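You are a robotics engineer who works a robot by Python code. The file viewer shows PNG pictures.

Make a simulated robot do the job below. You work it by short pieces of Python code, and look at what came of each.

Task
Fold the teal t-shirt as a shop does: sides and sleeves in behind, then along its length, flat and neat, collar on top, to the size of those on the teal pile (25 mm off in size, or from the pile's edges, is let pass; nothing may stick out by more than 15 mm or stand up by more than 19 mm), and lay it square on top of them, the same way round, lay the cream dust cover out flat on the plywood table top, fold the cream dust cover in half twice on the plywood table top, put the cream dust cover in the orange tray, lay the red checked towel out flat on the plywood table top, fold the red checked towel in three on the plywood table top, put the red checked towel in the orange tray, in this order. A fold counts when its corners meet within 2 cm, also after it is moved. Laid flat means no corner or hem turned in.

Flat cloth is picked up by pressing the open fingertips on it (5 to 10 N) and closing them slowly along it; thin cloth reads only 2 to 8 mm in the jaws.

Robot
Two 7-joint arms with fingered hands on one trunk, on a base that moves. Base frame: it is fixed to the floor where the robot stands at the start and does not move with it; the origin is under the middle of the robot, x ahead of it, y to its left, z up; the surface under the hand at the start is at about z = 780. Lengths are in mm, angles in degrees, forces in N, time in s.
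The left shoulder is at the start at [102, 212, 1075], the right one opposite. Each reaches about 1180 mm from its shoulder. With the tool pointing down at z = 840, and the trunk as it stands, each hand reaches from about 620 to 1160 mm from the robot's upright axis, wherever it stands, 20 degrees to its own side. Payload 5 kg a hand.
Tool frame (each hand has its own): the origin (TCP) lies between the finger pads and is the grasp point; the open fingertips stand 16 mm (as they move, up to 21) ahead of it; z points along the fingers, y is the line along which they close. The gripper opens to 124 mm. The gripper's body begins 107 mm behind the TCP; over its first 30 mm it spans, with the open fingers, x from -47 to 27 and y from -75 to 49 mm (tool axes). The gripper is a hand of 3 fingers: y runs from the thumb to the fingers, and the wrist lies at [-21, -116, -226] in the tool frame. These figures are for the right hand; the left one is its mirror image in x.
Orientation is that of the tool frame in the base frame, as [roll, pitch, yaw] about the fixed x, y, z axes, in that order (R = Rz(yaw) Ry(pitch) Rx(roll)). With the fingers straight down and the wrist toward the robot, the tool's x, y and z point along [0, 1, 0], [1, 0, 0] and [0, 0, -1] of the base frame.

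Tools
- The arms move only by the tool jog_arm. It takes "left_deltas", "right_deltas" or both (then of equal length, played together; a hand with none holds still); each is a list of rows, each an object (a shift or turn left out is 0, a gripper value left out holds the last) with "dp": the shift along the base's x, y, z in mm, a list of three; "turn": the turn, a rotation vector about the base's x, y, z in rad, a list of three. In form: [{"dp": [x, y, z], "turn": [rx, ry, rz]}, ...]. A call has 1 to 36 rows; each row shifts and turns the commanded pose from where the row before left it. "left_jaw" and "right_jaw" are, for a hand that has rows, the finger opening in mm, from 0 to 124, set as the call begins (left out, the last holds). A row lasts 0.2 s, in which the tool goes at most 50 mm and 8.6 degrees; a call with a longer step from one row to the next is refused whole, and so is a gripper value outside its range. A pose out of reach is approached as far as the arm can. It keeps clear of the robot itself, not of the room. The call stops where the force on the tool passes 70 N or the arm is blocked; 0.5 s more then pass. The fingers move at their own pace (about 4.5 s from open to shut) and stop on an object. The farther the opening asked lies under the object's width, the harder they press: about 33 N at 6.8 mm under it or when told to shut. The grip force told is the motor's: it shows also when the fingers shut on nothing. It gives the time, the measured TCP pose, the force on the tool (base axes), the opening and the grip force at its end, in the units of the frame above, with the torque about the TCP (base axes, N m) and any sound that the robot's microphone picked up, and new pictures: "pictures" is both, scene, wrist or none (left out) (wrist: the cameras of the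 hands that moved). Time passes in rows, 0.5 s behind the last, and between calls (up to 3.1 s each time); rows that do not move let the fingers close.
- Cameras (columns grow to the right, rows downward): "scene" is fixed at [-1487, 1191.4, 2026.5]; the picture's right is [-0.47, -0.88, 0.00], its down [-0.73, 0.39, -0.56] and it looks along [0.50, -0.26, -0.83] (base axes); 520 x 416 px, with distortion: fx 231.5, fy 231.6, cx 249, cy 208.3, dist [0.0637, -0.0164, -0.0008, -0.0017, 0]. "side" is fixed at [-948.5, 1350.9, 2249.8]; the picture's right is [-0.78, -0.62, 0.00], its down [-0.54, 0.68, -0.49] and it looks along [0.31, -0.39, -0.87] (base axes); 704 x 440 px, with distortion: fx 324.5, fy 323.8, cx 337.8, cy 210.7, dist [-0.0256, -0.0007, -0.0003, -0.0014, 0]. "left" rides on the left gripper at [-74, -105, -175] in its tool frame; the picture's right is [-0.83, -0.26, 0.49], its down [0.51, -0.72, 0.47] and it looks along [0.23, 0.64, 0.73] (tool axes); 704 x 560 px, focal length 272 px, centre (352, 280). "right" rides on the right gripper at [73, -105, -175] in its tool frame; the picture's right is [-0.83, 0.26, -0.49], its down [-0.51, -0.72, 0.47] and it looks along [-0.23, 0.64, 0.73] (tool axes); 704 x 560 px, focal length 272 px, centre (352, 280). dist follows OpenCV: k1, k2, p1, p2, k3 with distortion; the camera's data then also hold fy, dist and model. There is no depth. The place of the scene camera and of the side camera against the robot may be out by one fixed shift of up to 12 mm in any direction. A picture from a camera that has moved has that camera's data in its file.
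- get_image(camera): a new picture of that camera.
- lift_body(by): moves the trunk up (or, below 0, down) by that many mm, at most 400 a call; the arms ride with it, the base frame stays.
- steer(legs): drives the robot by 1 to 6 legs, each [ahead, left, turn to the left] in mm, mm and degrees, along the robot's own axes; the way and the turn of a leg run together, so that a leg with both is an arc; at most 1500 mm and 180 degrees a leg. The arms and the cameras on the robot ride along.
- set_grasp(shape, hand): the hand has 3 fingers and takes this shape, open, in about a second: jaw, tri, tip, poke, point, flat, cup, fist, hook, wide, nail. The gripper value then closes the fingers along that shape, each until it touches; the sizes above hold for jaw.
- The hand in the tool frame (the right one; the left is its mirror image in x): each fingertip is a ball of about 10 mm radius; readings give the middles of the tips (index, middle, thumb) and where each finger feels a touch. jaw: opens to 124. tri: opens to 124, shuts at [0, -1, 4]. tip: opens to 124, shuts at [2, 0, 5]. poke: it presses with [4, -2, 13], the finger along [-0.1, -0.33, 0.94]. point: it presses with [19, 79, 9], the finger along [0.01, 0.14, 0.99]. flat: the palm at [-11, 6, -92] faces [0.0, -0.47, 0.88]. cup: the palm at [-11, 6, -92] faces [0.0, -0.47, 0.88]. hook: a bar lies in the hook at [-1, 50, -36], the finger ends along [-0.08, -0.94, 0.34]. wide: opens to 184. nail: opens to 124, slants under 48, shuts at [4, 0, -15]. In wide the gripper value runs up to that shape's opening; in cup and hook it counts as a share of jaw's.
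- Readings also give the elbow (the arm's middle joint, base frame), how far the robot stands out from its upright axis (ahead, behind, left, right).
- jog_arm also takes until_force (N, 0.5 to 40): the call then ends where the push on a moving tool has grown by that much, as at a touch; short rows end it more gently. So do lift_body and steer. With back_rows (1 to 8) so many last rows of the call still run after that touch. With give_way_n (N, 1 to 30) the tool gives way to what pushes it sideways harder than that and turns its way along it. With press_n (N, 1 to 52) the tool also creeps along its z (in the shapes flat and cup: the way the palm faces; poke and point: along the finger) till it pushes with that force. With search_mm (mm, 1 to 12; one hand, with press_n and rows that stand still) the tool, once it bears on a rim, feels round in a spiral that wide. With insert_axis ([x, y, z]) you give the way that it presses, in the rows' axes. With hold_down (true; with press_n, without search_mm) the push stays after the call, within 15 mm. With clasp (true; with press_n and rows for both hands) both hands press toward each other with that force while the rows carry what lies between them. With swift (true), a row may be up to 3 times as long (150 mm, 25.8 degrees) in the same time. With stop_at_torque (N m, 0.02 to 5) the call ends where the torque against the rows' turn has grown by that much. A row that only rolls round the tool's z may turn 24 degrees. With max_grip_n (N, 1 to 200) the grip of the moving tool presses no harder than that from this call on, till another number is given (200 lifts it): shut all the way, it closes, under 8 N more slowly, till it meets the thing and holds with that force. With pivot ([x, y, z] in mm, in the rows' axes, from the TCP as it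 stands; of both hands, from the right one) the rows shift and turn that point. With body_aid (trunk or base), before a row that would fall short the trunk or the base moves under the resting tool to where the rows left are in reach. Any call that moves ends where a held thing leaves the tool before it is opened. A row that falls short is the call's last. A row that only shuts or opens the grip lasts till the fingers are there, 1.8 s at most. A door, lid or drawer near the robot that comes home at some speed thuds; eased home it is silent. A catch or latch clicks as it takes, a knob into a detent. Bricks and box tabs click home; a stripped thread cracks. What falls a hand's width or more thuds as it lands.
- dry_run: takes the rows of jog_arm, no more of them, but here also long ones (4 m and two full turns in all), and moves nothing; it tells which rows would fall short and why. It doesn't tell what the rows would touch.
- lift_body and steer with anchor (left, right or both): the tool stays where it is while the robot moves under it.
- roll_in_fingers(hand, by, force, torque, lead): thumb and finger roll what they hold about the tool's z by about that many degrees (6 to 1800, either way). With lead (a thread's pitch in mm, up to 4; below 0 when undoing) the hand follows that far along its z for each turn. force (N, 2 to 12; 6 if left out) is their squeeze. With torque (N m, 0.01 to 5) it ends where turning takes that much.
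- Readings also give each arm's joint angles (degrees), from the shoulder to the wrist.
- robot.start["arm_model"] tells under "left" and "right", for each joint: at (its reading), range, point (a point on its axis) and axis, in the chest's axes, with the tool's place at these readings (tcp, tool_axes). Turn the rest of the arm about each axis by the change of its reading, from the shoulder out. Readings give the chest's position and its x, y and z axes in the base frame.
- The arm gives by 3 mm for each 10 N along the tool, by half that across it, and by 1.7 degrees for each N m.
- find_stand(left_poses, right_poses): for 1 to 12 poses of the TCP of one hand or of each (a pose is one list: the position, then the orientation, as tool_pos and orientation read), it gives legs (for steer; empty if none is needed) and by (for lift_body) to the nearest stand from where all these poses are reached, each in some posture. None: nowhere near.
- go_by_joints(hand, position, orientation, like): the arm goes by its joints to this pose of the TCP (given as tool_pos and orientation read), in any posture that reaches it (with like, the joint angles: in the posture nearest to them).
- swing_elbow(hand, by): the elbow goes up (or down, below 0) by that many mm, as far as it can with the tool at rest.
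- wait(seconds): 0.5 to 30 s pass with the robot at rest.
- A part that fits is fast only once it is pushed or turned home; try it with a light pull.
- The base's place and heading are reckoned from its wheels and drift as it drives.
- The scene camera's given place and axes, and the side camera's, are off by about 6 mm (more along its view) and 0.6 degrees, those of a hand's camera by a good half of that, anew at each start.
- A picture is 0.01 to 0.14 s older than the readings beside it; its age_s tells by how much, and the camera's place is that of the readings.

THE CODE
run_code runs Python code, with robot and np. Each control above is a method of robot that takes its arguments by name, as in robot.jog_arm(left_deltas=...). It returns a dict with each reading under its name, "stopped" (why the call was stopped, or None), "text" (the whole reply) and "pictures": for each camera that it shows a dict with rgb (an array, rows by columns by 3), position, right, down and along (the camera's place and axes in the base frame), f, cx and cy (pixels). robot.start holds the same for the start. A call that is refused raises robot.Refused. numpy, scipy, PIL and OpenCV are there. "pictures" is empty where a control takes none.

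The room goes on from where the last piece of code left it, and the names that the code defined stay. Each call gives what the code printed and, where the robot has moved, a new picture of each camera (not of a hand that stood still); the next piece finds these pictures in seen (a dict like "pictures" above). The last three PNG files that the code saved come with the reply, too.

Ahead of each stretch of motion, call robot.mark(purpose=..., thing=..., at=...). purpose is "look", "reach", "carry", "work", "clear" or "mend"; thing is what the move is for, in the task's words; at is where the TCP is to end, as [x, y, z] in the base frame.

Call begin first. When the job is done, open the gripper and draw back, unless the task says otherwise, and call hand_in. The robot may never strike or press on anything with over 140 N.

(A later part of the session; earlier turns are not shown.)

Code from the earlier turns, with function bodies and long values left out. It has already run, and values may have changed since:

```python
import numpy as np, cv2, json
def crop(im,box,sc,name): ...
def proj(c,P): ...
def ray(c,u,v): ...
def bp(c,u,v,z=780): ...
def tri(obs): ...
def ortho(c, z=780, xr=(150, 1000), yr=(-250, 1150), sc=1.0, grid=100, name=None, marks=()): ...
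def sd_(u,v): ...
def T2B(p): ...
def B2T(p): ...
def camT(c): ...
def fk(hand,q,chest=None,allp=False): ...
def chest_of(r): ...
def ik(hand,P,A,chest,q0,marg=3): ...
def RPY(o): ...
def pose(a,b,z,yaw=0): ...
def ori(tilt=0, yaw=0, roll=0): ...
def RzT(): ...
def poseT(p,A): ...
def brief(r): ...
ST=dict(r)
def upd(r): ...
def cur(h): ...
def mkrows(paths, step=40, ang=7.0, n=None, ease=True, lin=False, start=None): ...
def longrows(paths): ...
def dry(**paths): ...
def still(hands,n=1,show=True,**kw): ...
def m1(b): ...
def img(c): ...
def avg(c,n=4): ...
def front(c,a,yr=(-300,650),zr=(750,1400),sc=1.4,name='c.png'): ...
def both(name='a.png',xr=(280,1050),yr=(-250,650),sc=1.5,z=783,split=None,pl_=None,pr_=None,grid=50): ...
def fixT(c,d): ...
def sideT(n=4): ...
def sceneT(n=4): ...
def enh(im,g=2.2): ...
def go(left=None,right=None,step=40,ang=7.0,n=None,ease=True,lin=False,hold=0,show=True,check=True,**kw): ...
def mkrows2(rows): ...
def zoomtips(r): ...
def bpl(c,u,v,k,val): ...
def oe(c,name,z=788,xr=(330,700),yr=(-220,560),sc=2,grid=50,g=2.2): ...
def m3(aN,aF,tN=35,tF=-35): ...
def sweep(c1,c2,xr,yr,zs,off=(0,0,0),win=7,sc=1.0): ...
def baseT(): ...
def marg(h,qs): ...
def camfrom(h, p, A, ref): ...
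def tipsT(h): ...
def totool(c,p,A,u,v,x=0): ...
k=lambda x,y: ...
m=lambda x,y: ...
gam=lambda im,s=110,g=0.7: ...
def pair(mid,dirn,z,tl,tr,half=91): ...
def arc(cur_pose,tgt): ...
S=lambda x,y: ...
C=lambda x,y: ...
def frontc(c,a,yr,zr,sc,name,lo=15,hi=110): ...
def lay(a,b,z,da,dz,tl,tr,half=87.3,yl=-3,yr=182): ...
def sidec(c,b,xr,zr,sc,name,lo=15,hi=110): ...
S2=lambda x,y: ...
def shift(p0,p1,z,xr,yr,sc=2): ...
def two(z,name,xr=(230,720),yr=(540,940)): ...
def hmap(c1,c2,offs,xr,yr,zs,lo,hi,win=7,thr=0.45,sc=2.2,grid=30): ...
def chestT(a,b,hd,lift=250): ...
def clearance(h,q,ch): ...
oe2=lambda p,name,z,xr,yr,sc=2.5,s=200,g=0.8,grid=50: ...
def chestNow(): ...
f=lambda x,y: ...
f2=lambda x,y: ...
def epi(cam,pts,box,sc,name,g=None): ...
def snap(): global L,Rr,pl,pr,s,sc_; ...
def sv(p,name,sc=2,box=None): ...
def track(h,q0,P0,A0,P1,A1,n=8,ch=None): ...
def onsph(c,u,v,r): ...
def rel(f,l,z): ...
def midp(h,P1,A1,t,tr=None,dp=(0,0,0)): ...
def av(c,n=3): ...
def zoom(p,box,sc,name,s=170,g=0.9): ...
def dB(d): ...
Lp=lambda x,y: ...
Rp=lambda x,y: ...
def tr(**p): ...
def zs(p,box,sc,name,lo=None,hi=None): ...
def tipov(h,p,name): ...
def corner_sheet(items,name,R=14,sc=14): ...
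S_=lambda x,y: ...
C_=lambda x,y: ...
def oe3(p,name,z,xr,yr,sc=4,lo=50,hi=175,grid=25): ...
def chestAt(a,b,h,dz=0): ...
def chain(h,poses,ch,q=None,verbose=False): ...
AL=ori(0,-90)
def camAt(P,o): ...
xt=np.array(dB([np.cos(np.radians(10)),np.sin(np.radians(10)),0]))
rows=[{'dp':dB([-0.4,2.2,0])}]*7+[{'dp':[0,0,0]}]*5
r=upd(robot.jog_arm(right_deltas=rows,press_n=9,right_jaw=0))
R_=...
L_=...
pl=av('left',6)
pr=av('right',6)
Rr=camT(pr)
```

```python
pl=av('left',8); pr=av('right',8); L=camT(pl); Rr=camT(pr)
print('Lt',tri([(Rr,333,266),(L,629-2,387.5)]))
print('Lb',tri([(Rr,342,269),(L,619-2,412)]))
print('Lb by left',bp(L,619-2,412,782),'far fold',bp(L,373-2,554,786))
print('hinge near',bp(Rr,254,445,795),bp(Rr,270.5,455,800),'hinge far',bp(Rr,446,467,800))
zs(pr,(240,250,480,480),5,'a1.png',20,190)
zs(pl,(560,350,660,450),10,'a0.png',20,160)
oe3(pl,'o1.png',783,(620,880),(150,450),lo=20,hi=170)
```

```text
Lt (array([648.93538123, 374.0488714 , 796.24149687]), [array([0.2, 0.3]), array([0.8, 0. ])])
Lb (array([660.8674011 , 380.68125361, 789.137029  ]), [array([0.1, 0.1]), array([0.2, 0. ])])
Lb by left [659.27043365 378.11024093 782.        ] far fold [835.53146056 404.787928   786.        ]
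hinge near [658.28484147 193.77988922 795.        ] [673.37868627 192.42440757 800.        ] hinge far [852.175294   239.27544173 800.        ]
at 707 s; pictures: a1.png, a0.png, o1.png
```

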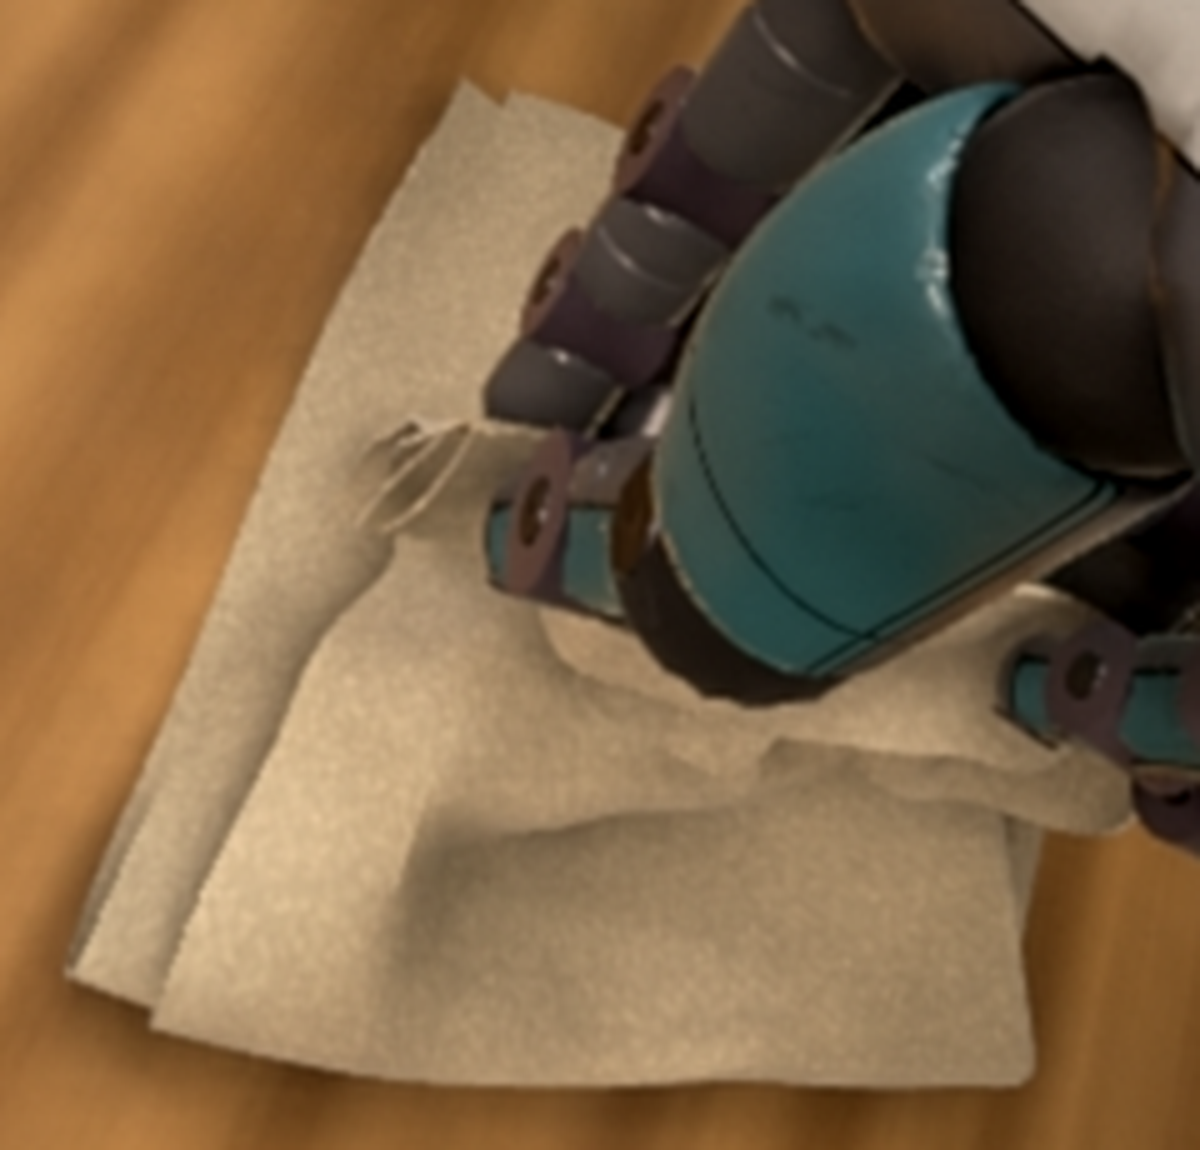

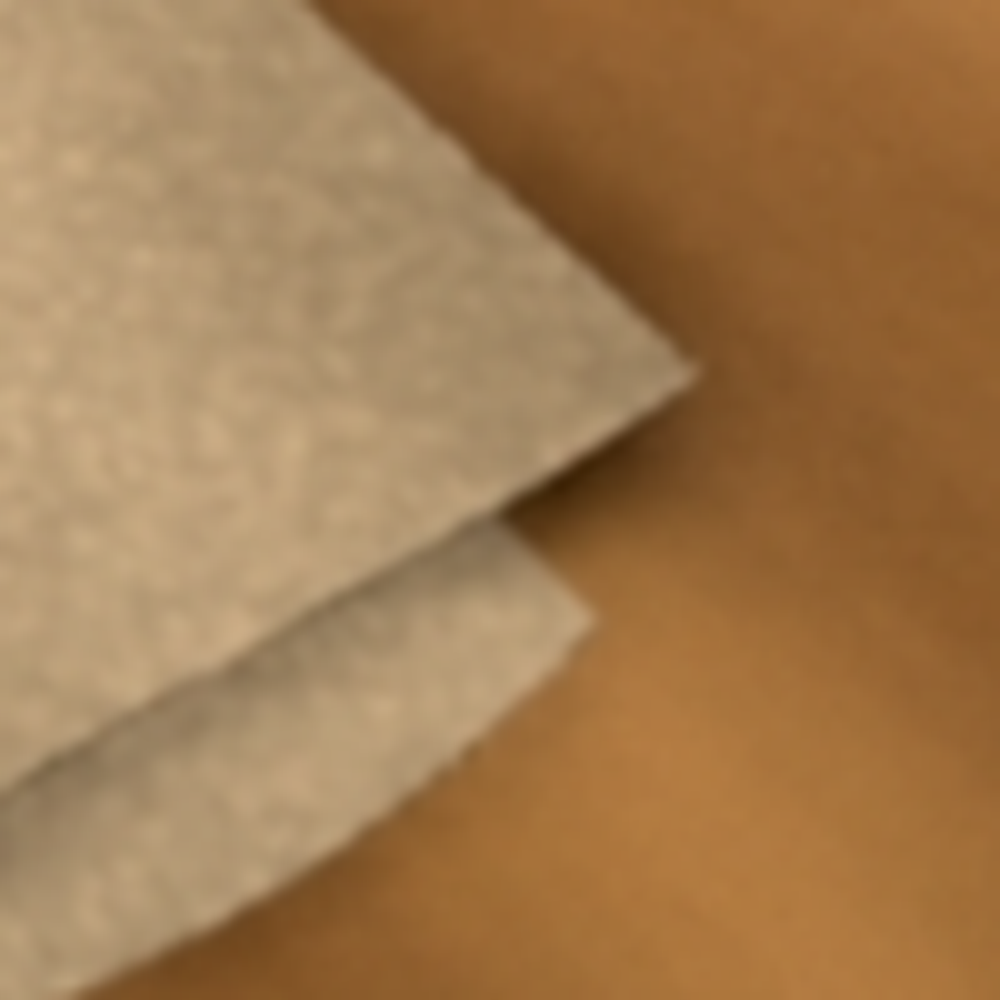

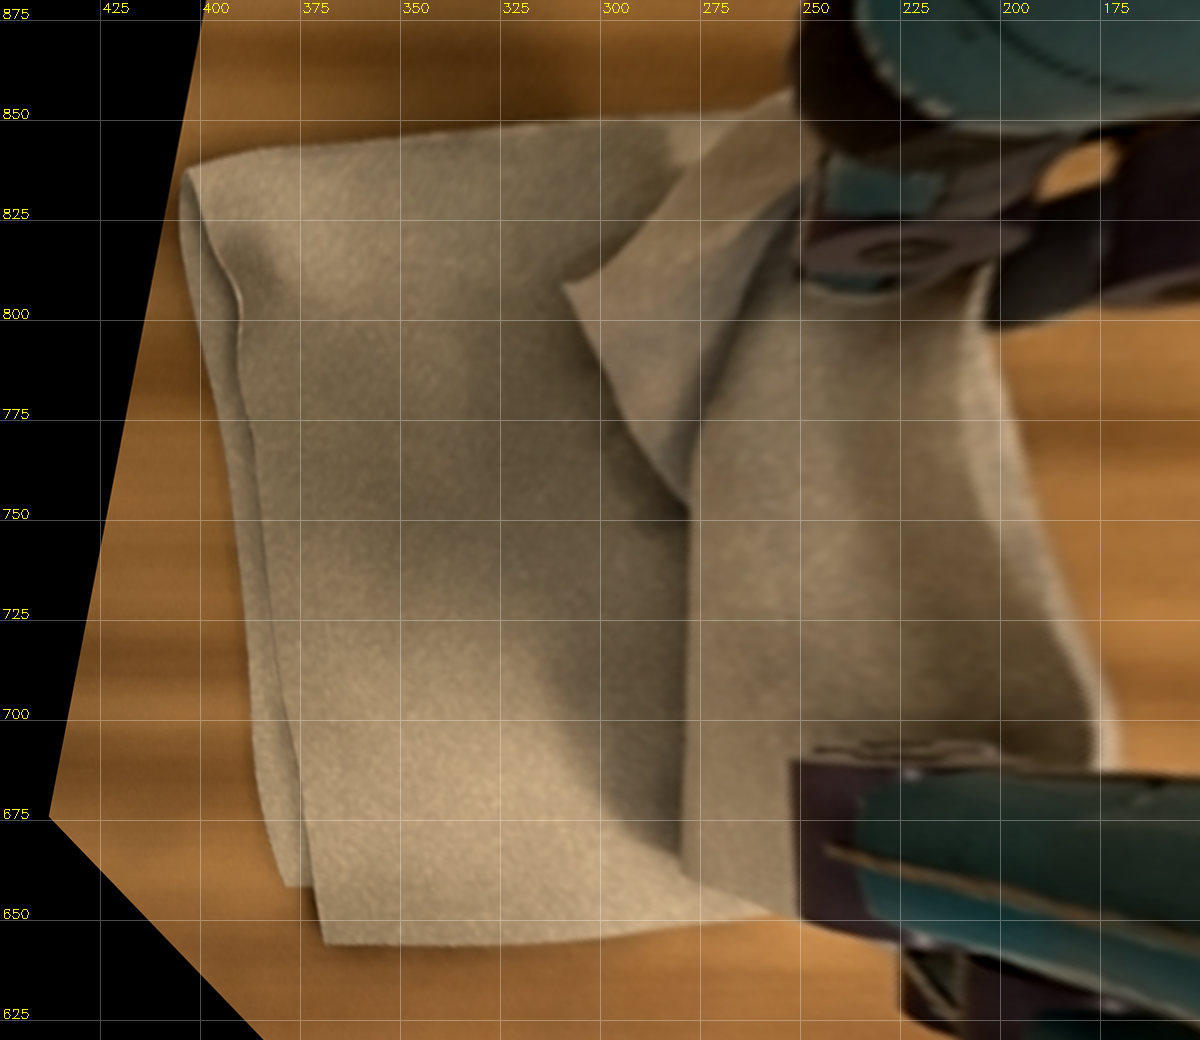

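```python
robot.mark(purpose='mend',thing='cream dust cover',at=[float(x) for x in T2B(np.array([680,182,942.]))])
R_=[((680,240,920),ori(-8,93)),((681,178,946),ori(-3,96))]
L_=[((785,256,921),ori(12,-87)),((784,199,947),ori(6,-84))]
go(right=R_,left=L_,step=28)
pl=av('left',4); pr=av('right',4); L=camT(pl); Rr=camT(pr)
sv(pr,'r.png',2,(0,0,704,560)); sv(pl,'l.png',2,(0,0,704,560))
```

```text
stopped: None | t 709.1
left T [784.7 198.9 946.7] ori [174.0, -0.1, 12.4] F [0.6, 0.6, 0.1] open 0.0 grip 33.5 q [104.0, 40.1, -84.0, 87.7, 110.8, -55.1, -46.8] elb [ 465.  639. 1180.]
right T [681.3 178.1 946.9] ori [-177.2, 0.1, -167.8] F [0.4, -0.3, 0.0] open 0.0 grip 32.7 q [109.1, 34.8, -90.4, 99.7, 103.4, -58.0, -36.8] elb [ 496. -309. 1207.]
at 710 s; pictures: scene, right, left, side, r.png, l.png
```

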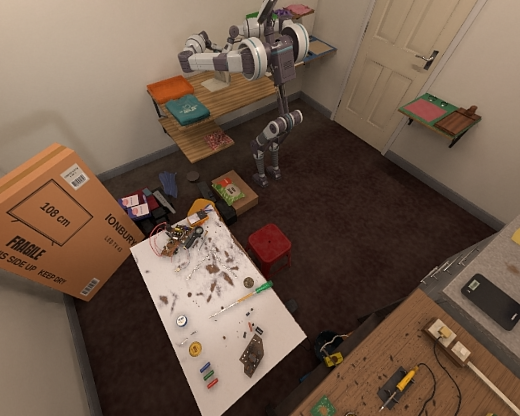

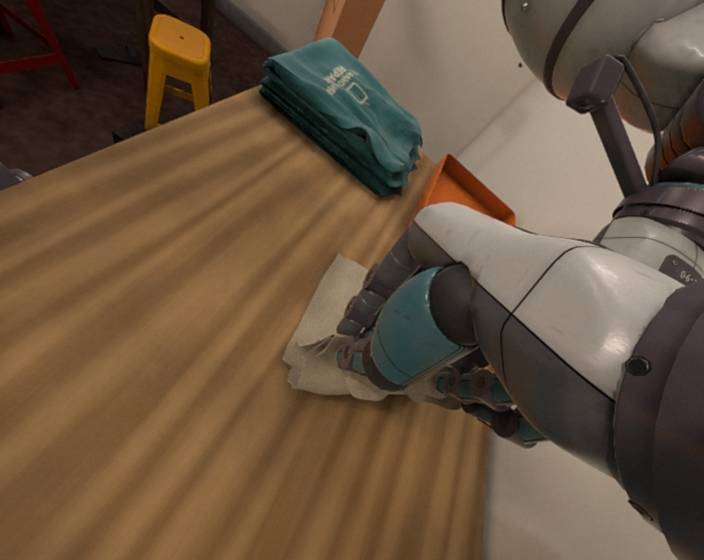

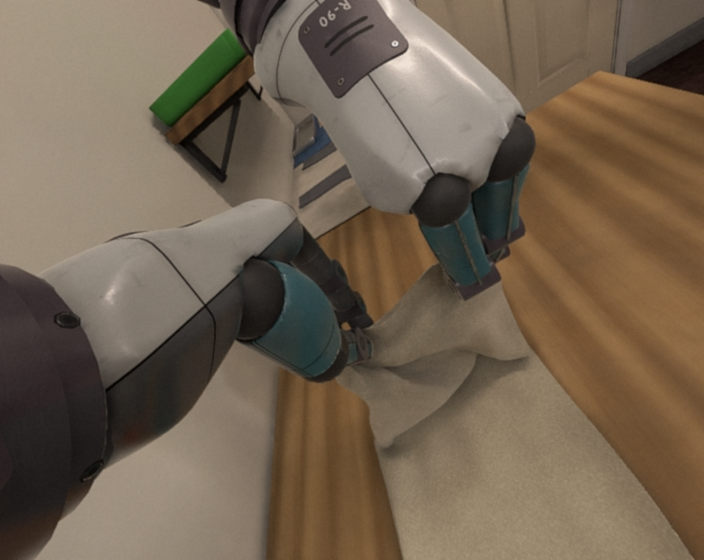

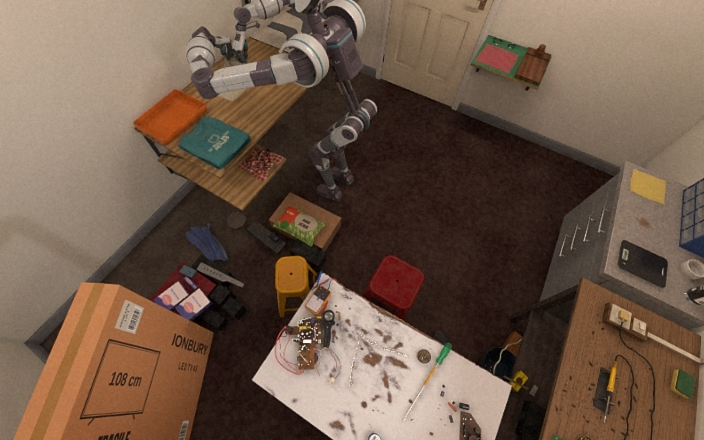

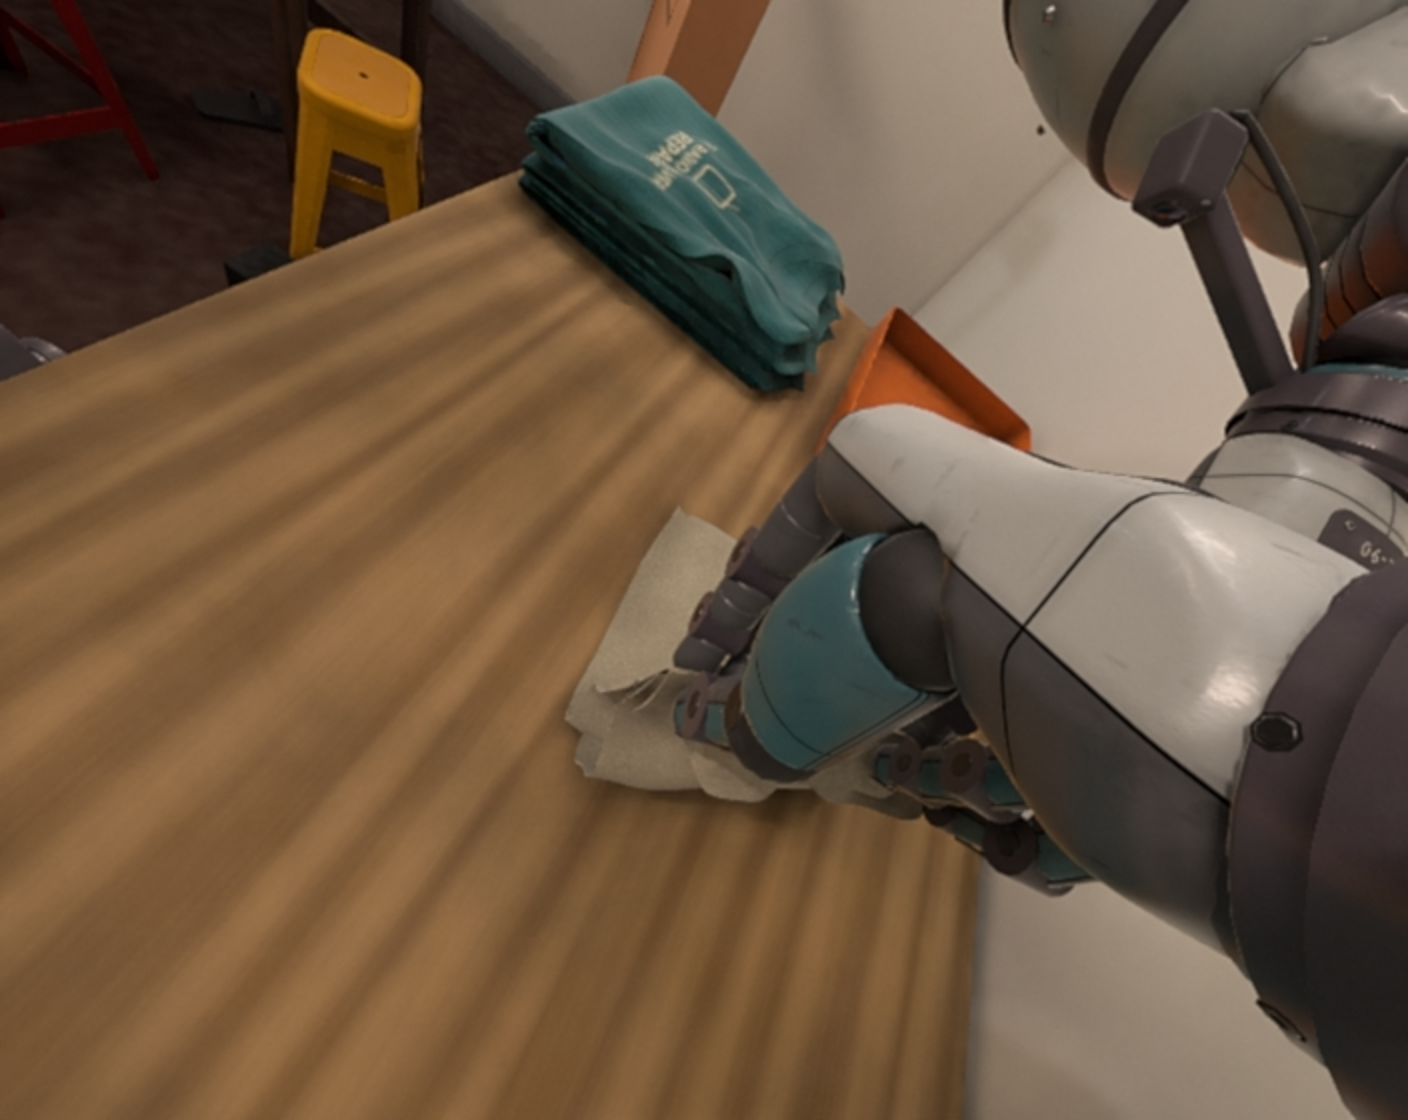

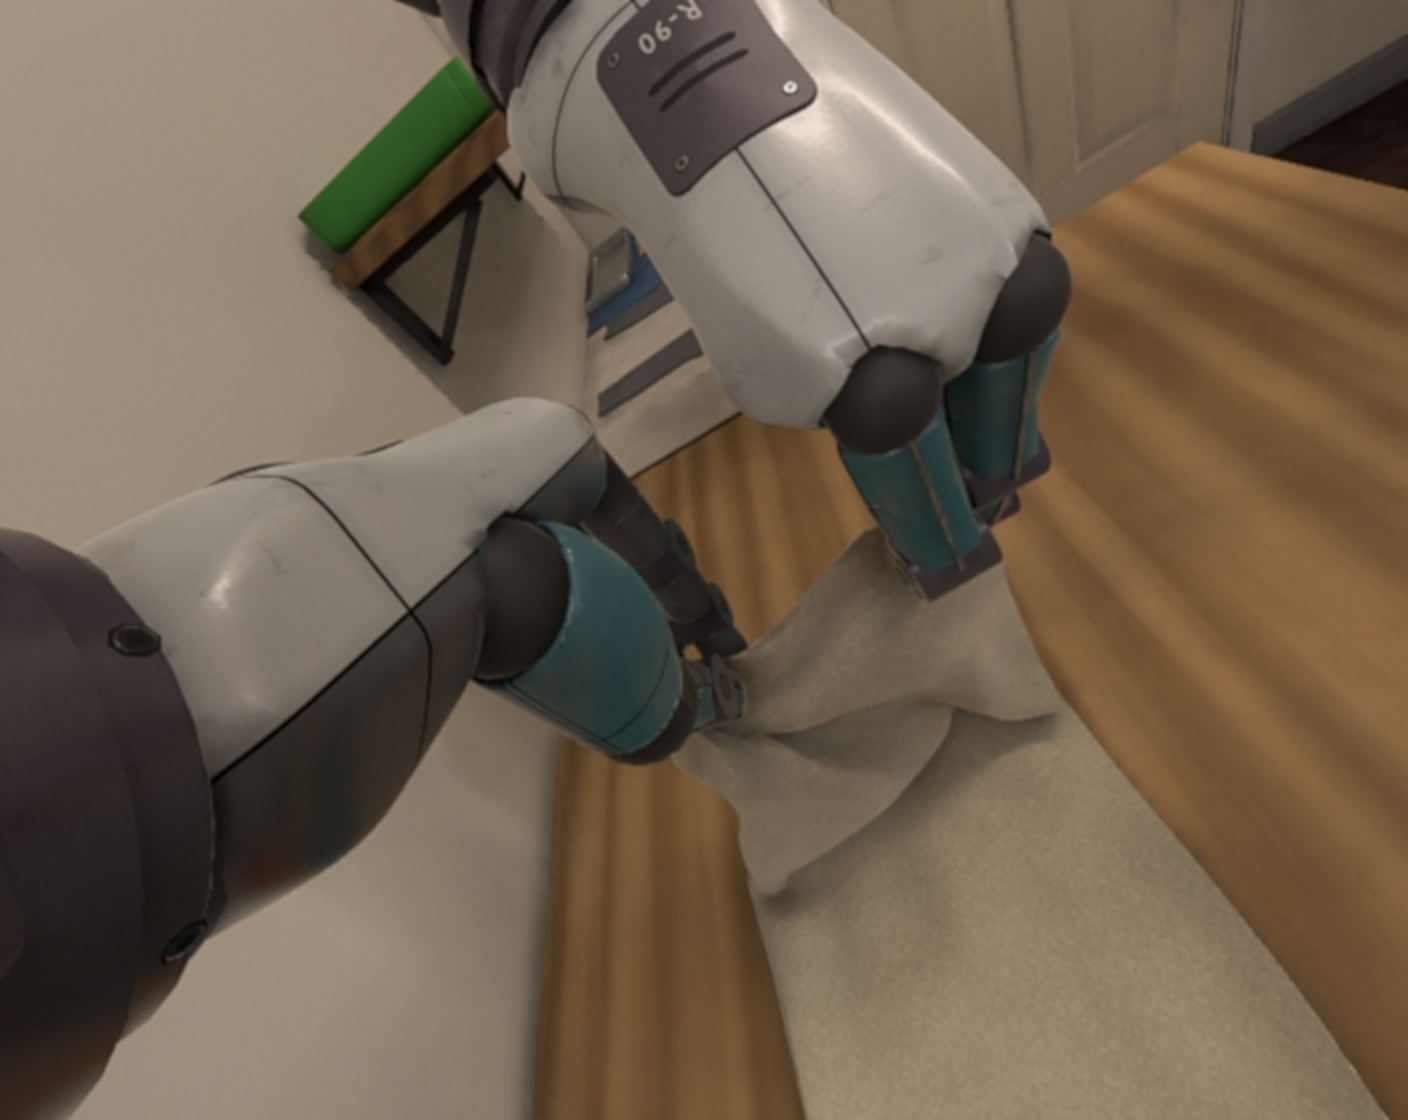

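```python
pl=av('left',8); pr=av('right',8); L=camT(pl); Rr=camT(pr)
print('kink',tri([(Rr,298.5,345),(L,528-2,356)]))
print('Lt',bp(Rr,339,253,793))
for z in (783,800,815): print(z,bp(Rr,282.5,359,z),bp(Rr,289,382,z))
zs(pr,(265,310,385,410),10,'a1.png',20,190)
zs(pl,(330,250,570,470),5,'a0.png',20,170)
sv(av('scene',8),'s.png',9,(180,45,260,110))
```

```text
kink (array([668.57524563, 203.91885426, 804.16728068]), [array([-0., -0.]), array([-0., -0.])])
Lt [650.88475572 376.84841124 793.        ]
783 [663.51012133 186.10051761 783.        ] [684.97659679 167.02038166 783.        ]
800 [661.20382141 180.57672935 800.        ] [681.60821863 162.4406048  800.        ]
815 [659.16885089 175.70279854 815.        ] [678.63612025 158.3996252  815.        ]
at 710 s; pictures: a1.png, a0.png, s.png
```

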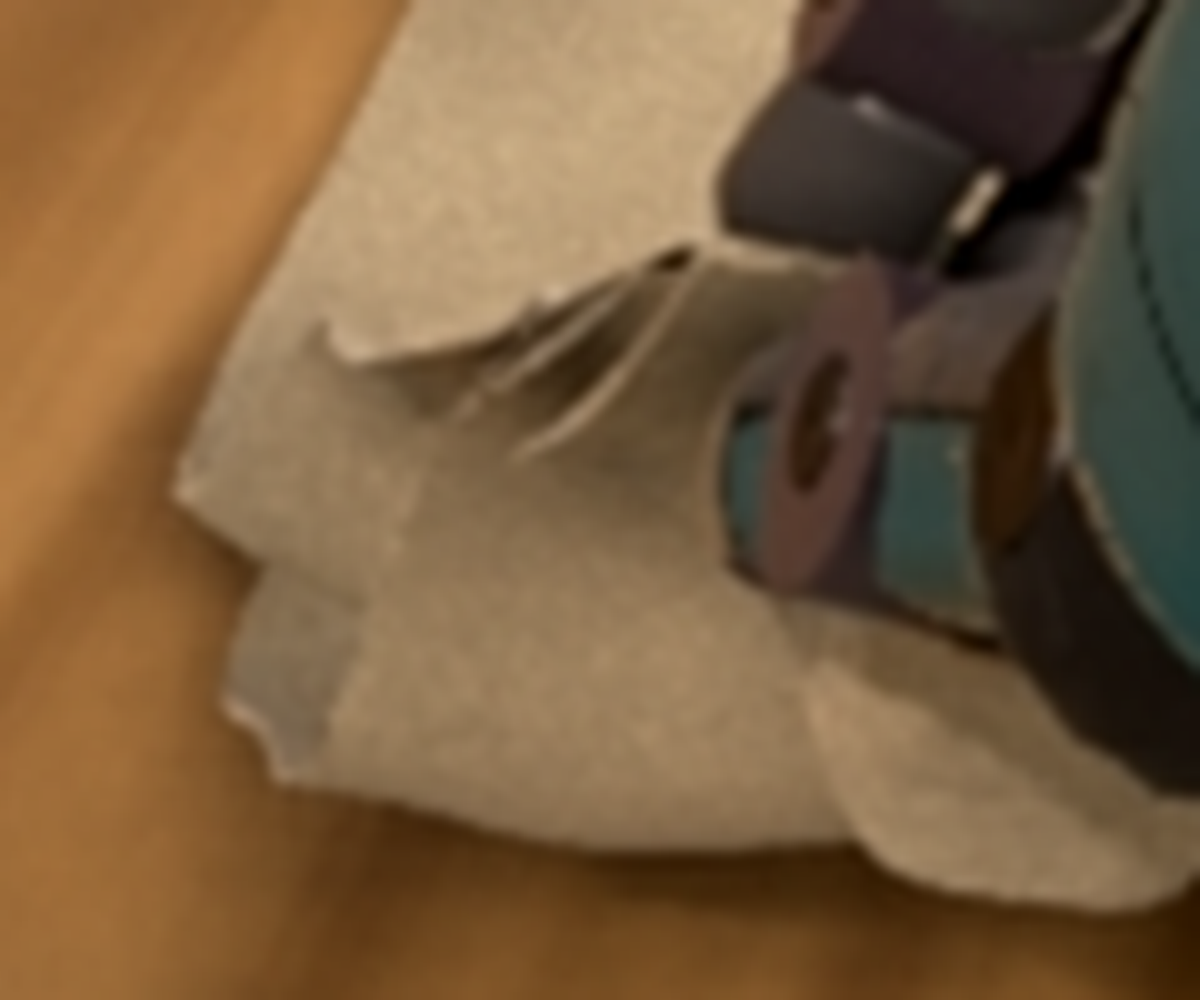

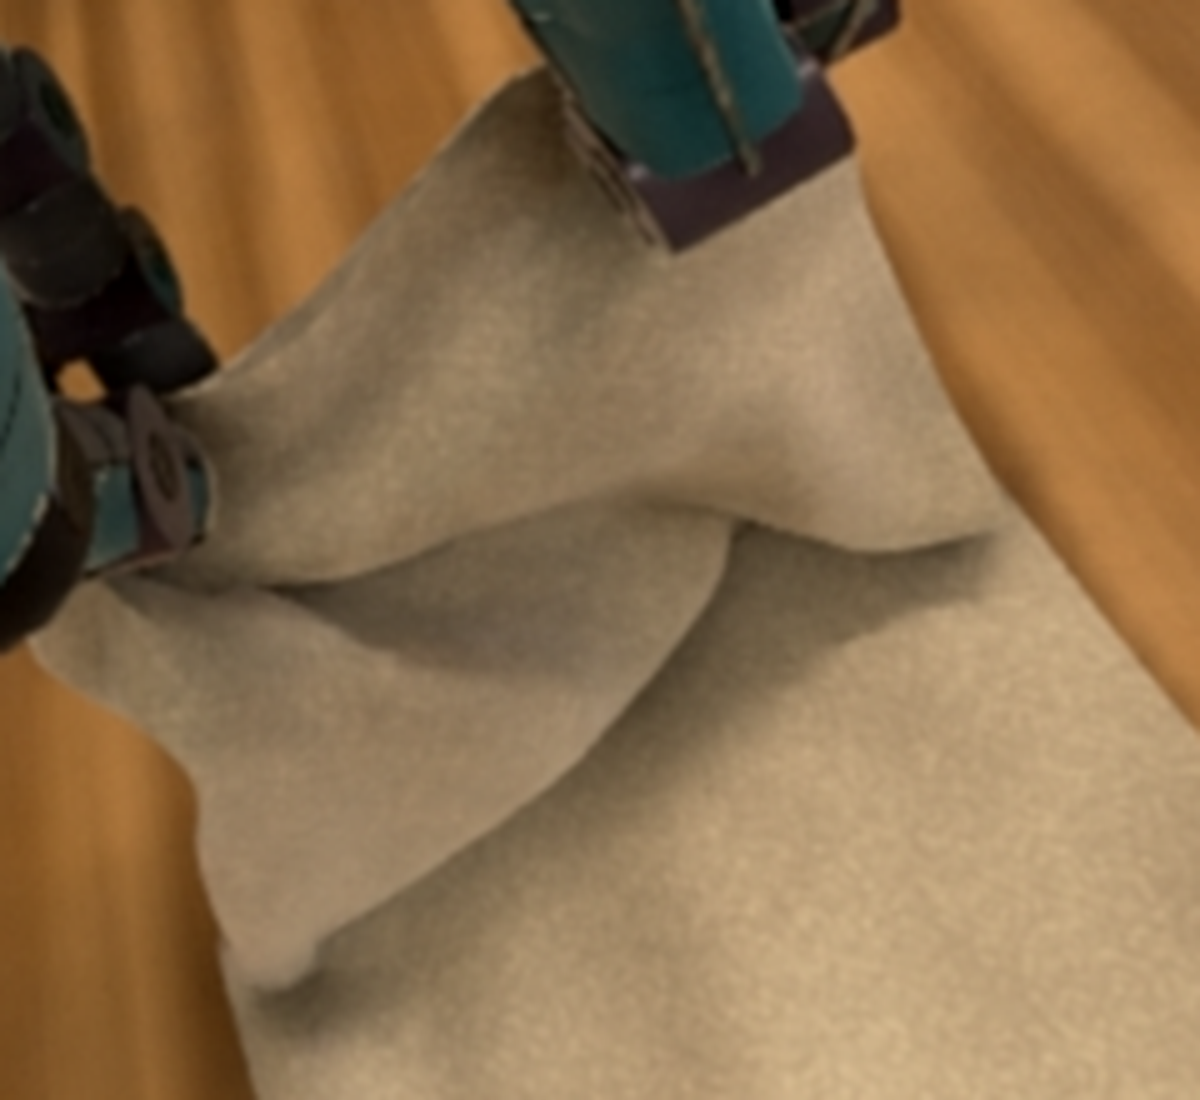

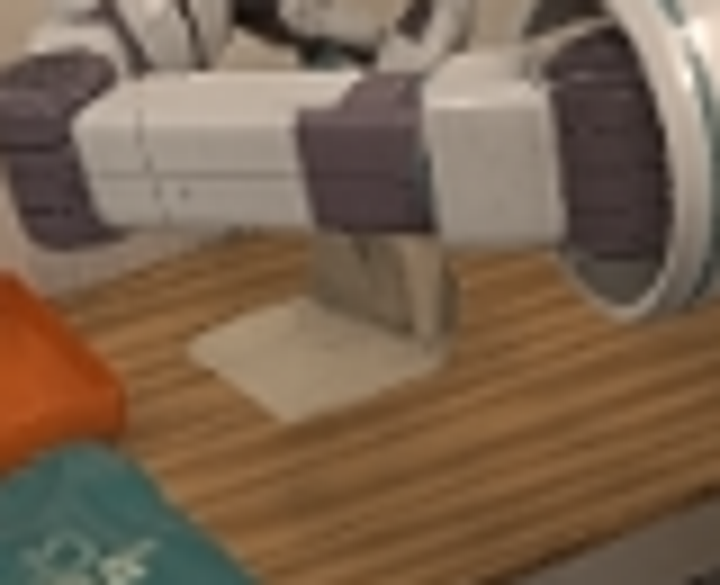

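```python
robot.mark(purpose='work',thing='cream dust cover',at=[float(x) for x in T2B(np.array([676,312,812.]))])
R_=[((679,245,880),ori(-13,96)),((676,305,820),ori(-24,96))]
L_=[((782,266,881),ori(16,-84)),((780,326,821),ori(26,-84))]
print(tr(right=R_,left=L_))
go(right=R_,left=L_,step=22)
pl=av('left',6); pr=av('right',6); L=camT(pl); Rr=camT(pr)
sv(pr,'r.png',3,(180,200,600,560)); sv(pl,'l.png',3,(280,200,704,560))
```

```text
every row is in reach
stopped: None | t 712.4
left T [779.6 326.1 821.5] ori [154.0, 0.3, 12.1] F [0.2, 0.2, -0.3] open 0.0 grip 33.0 q [81.3, 47.4, -69.2, 75.4, 134.1, -57.3, -85.5] elb [ 378.  687. 1069.]
right T [676.2 304.4 820.4] ori [-155.8, -0.2, -168.0] F [0.2, -1.2, -0.4] open 0.0 grip 33.4 q [108.7, 9.5, -103.1, 83.3, 89.7, -63.2, -22.1] elb [ 558. -110. 1190.]
at 712 s; pictures: scene, right, left, side, r.png, l.png
```

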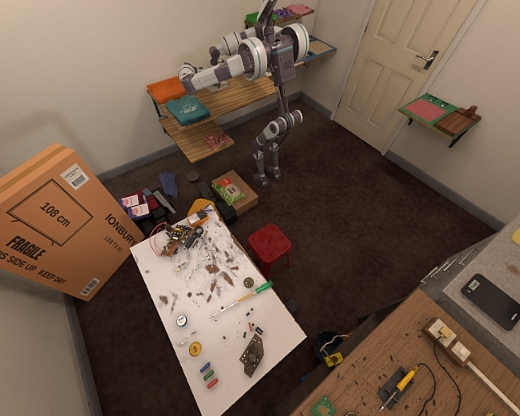

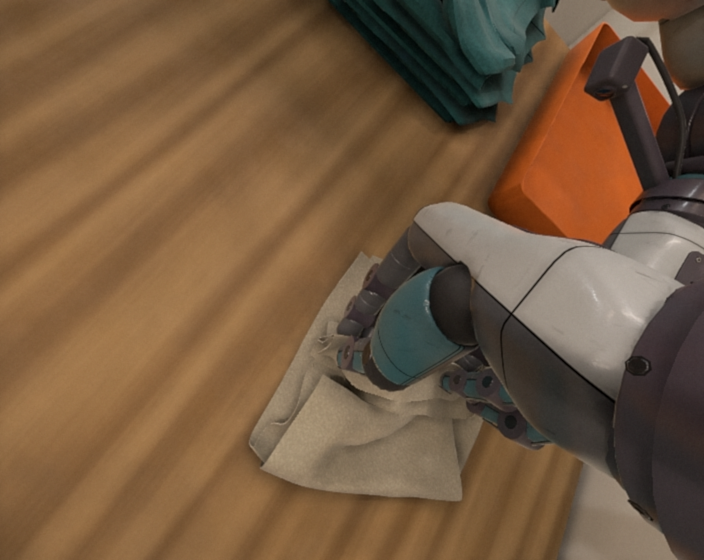

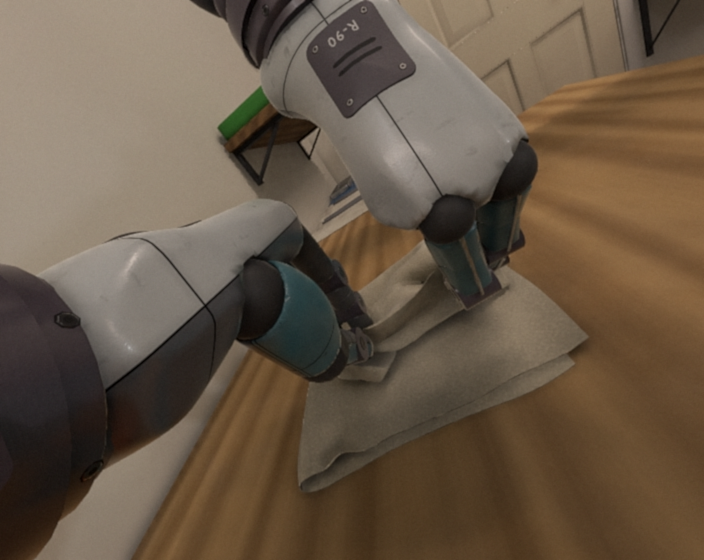

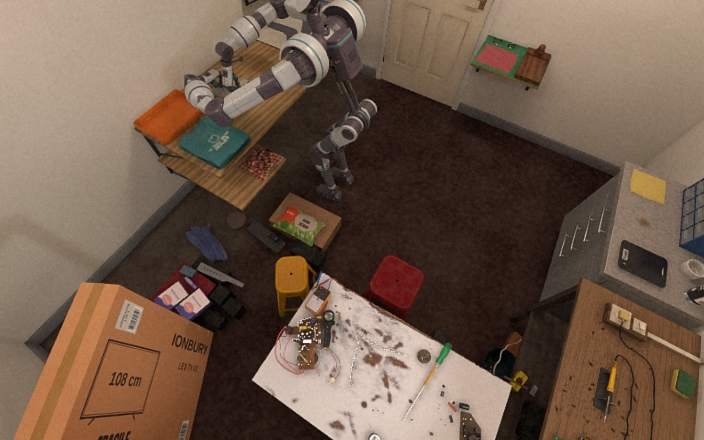

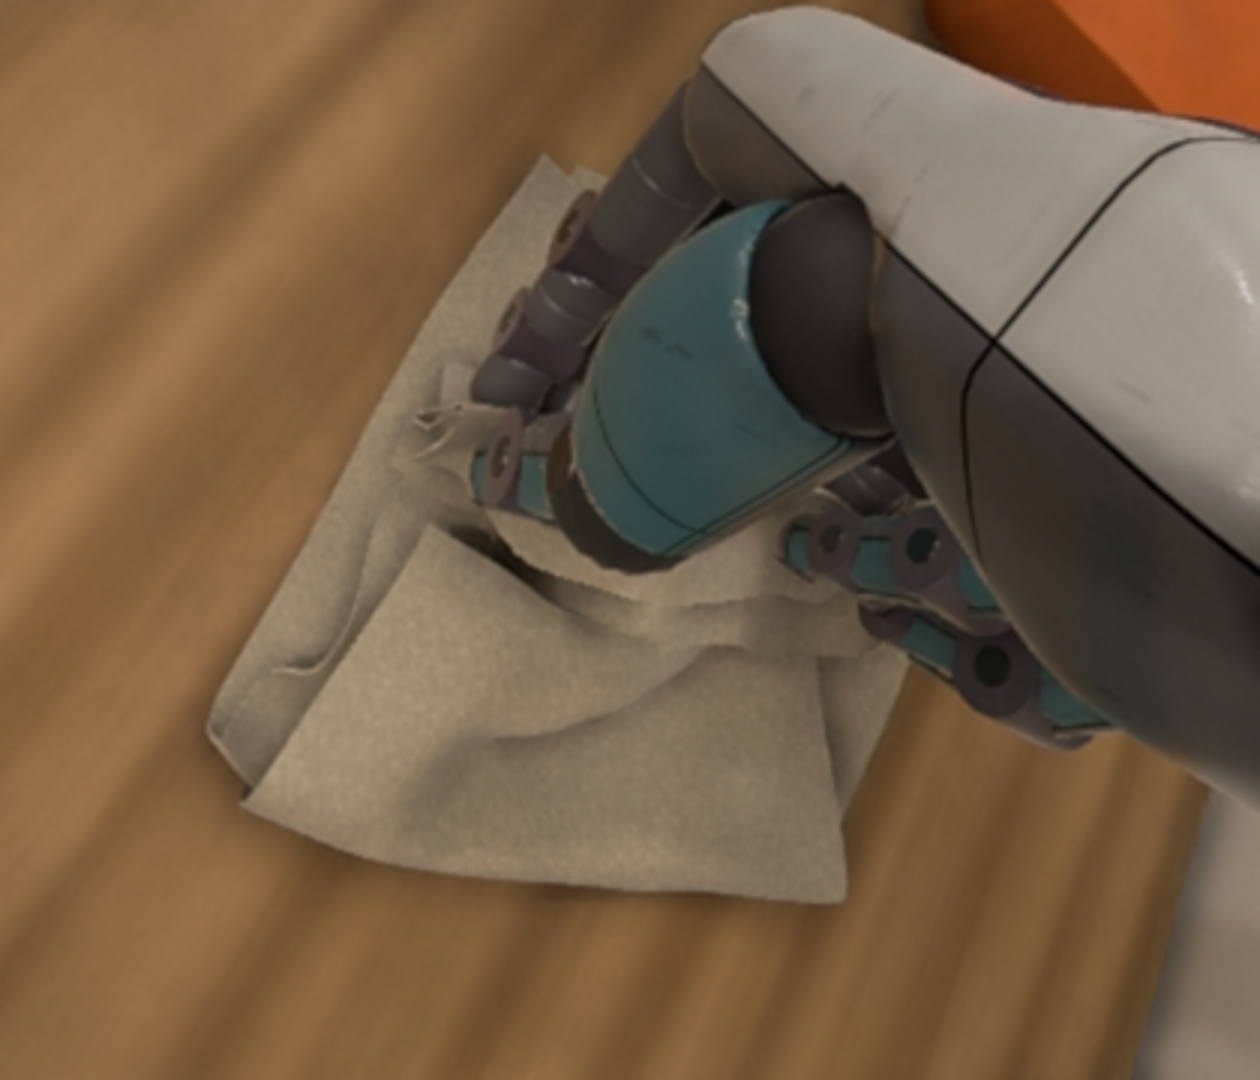

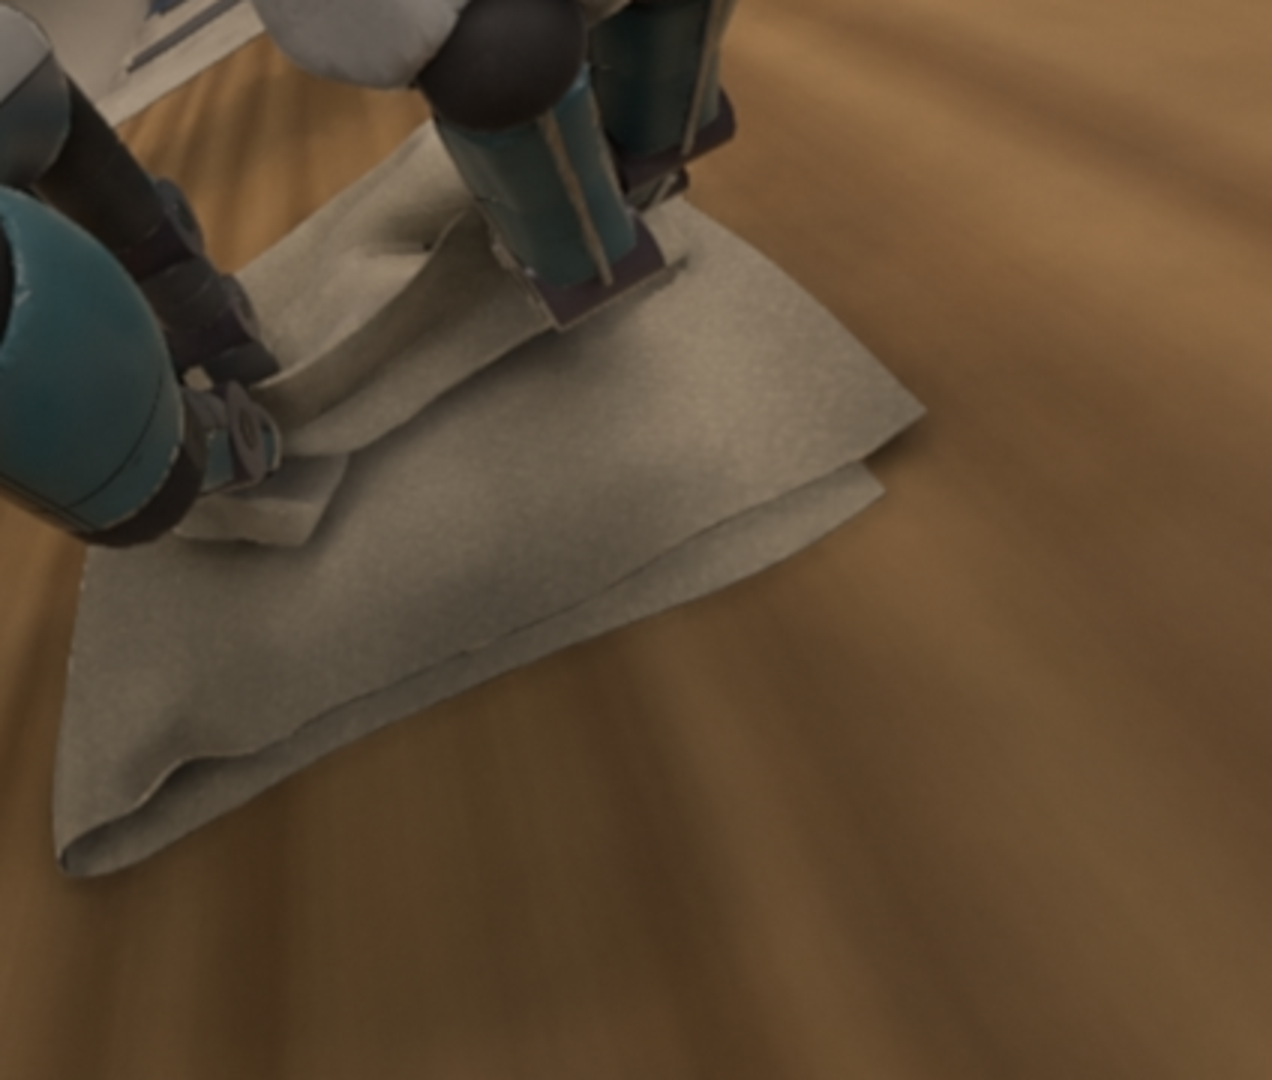

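```python
pr=av('right',8); Rr=camT(pr)
for z in (790,800,812): print(z,'T hinge',np.round(bp(Rr,249,444,z)),'B hinge',np.round(bp(Rr,261,468,z)),'far',np.round(bp(Rr,461,500,z)),'hump',np.round(bp(Rr,323,375,z)),'bulge',np.round(bp(Rr,328,322,z)))
print('Lt',tri([(Rr,361.3,251.5),(L,588.5-2,336.7)]),'Lb',tri([(Rr,372,256),(L,574.5-2,363.3)]))
print('bulge',tri([(Rr,328,322),(L,280+688/3-2,200+258/3)]))
print(np.round(Rr['position']),np.round(L['position']))
oe3(pr,'o2.png',792,(620,880),(130,430),lo=30,hi=190)
zs(pr,(290,295,380,395),12,'a1.png',20,180)
```

```text
790 T hinge [658. 197. 790.] B hinge [676. 187. 790.] far [861. 239. 790.] hump [679. 266. 790.] bulge [658. 305. 790.]
800 T hinge [656. 200. 800.] B hinge [673. 191. 800.] far [850. 241. 800.] hump [676. 266. 800.] bulge [656. 304. 800.]
812 T hinge [653. 204. 812.] B hinge [669. 195. 812.] far [837. 242. 812.] hump [672. 267. 812.] bulge [653. 302. 812.]
Lt (array([647.69880197, 375.54534863, 793.81713134]), [array([0.3, 0.4]), array([ 1.4, -0.1])]) Lb (array([659.88271505, 381.97451565, 787.07547499]), [array([0.1, 0.1]), array([ 0.5, -0. ])])
bulge (array([659.38776462, 305.33321309, 787.12193075]), [array([0.5, 0.5]), array([ 1. , -0.2])])
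[ 605.  272. 1023.] [689. 489. 933.]
at 712 s; pictures: o2.png, a1.png
```

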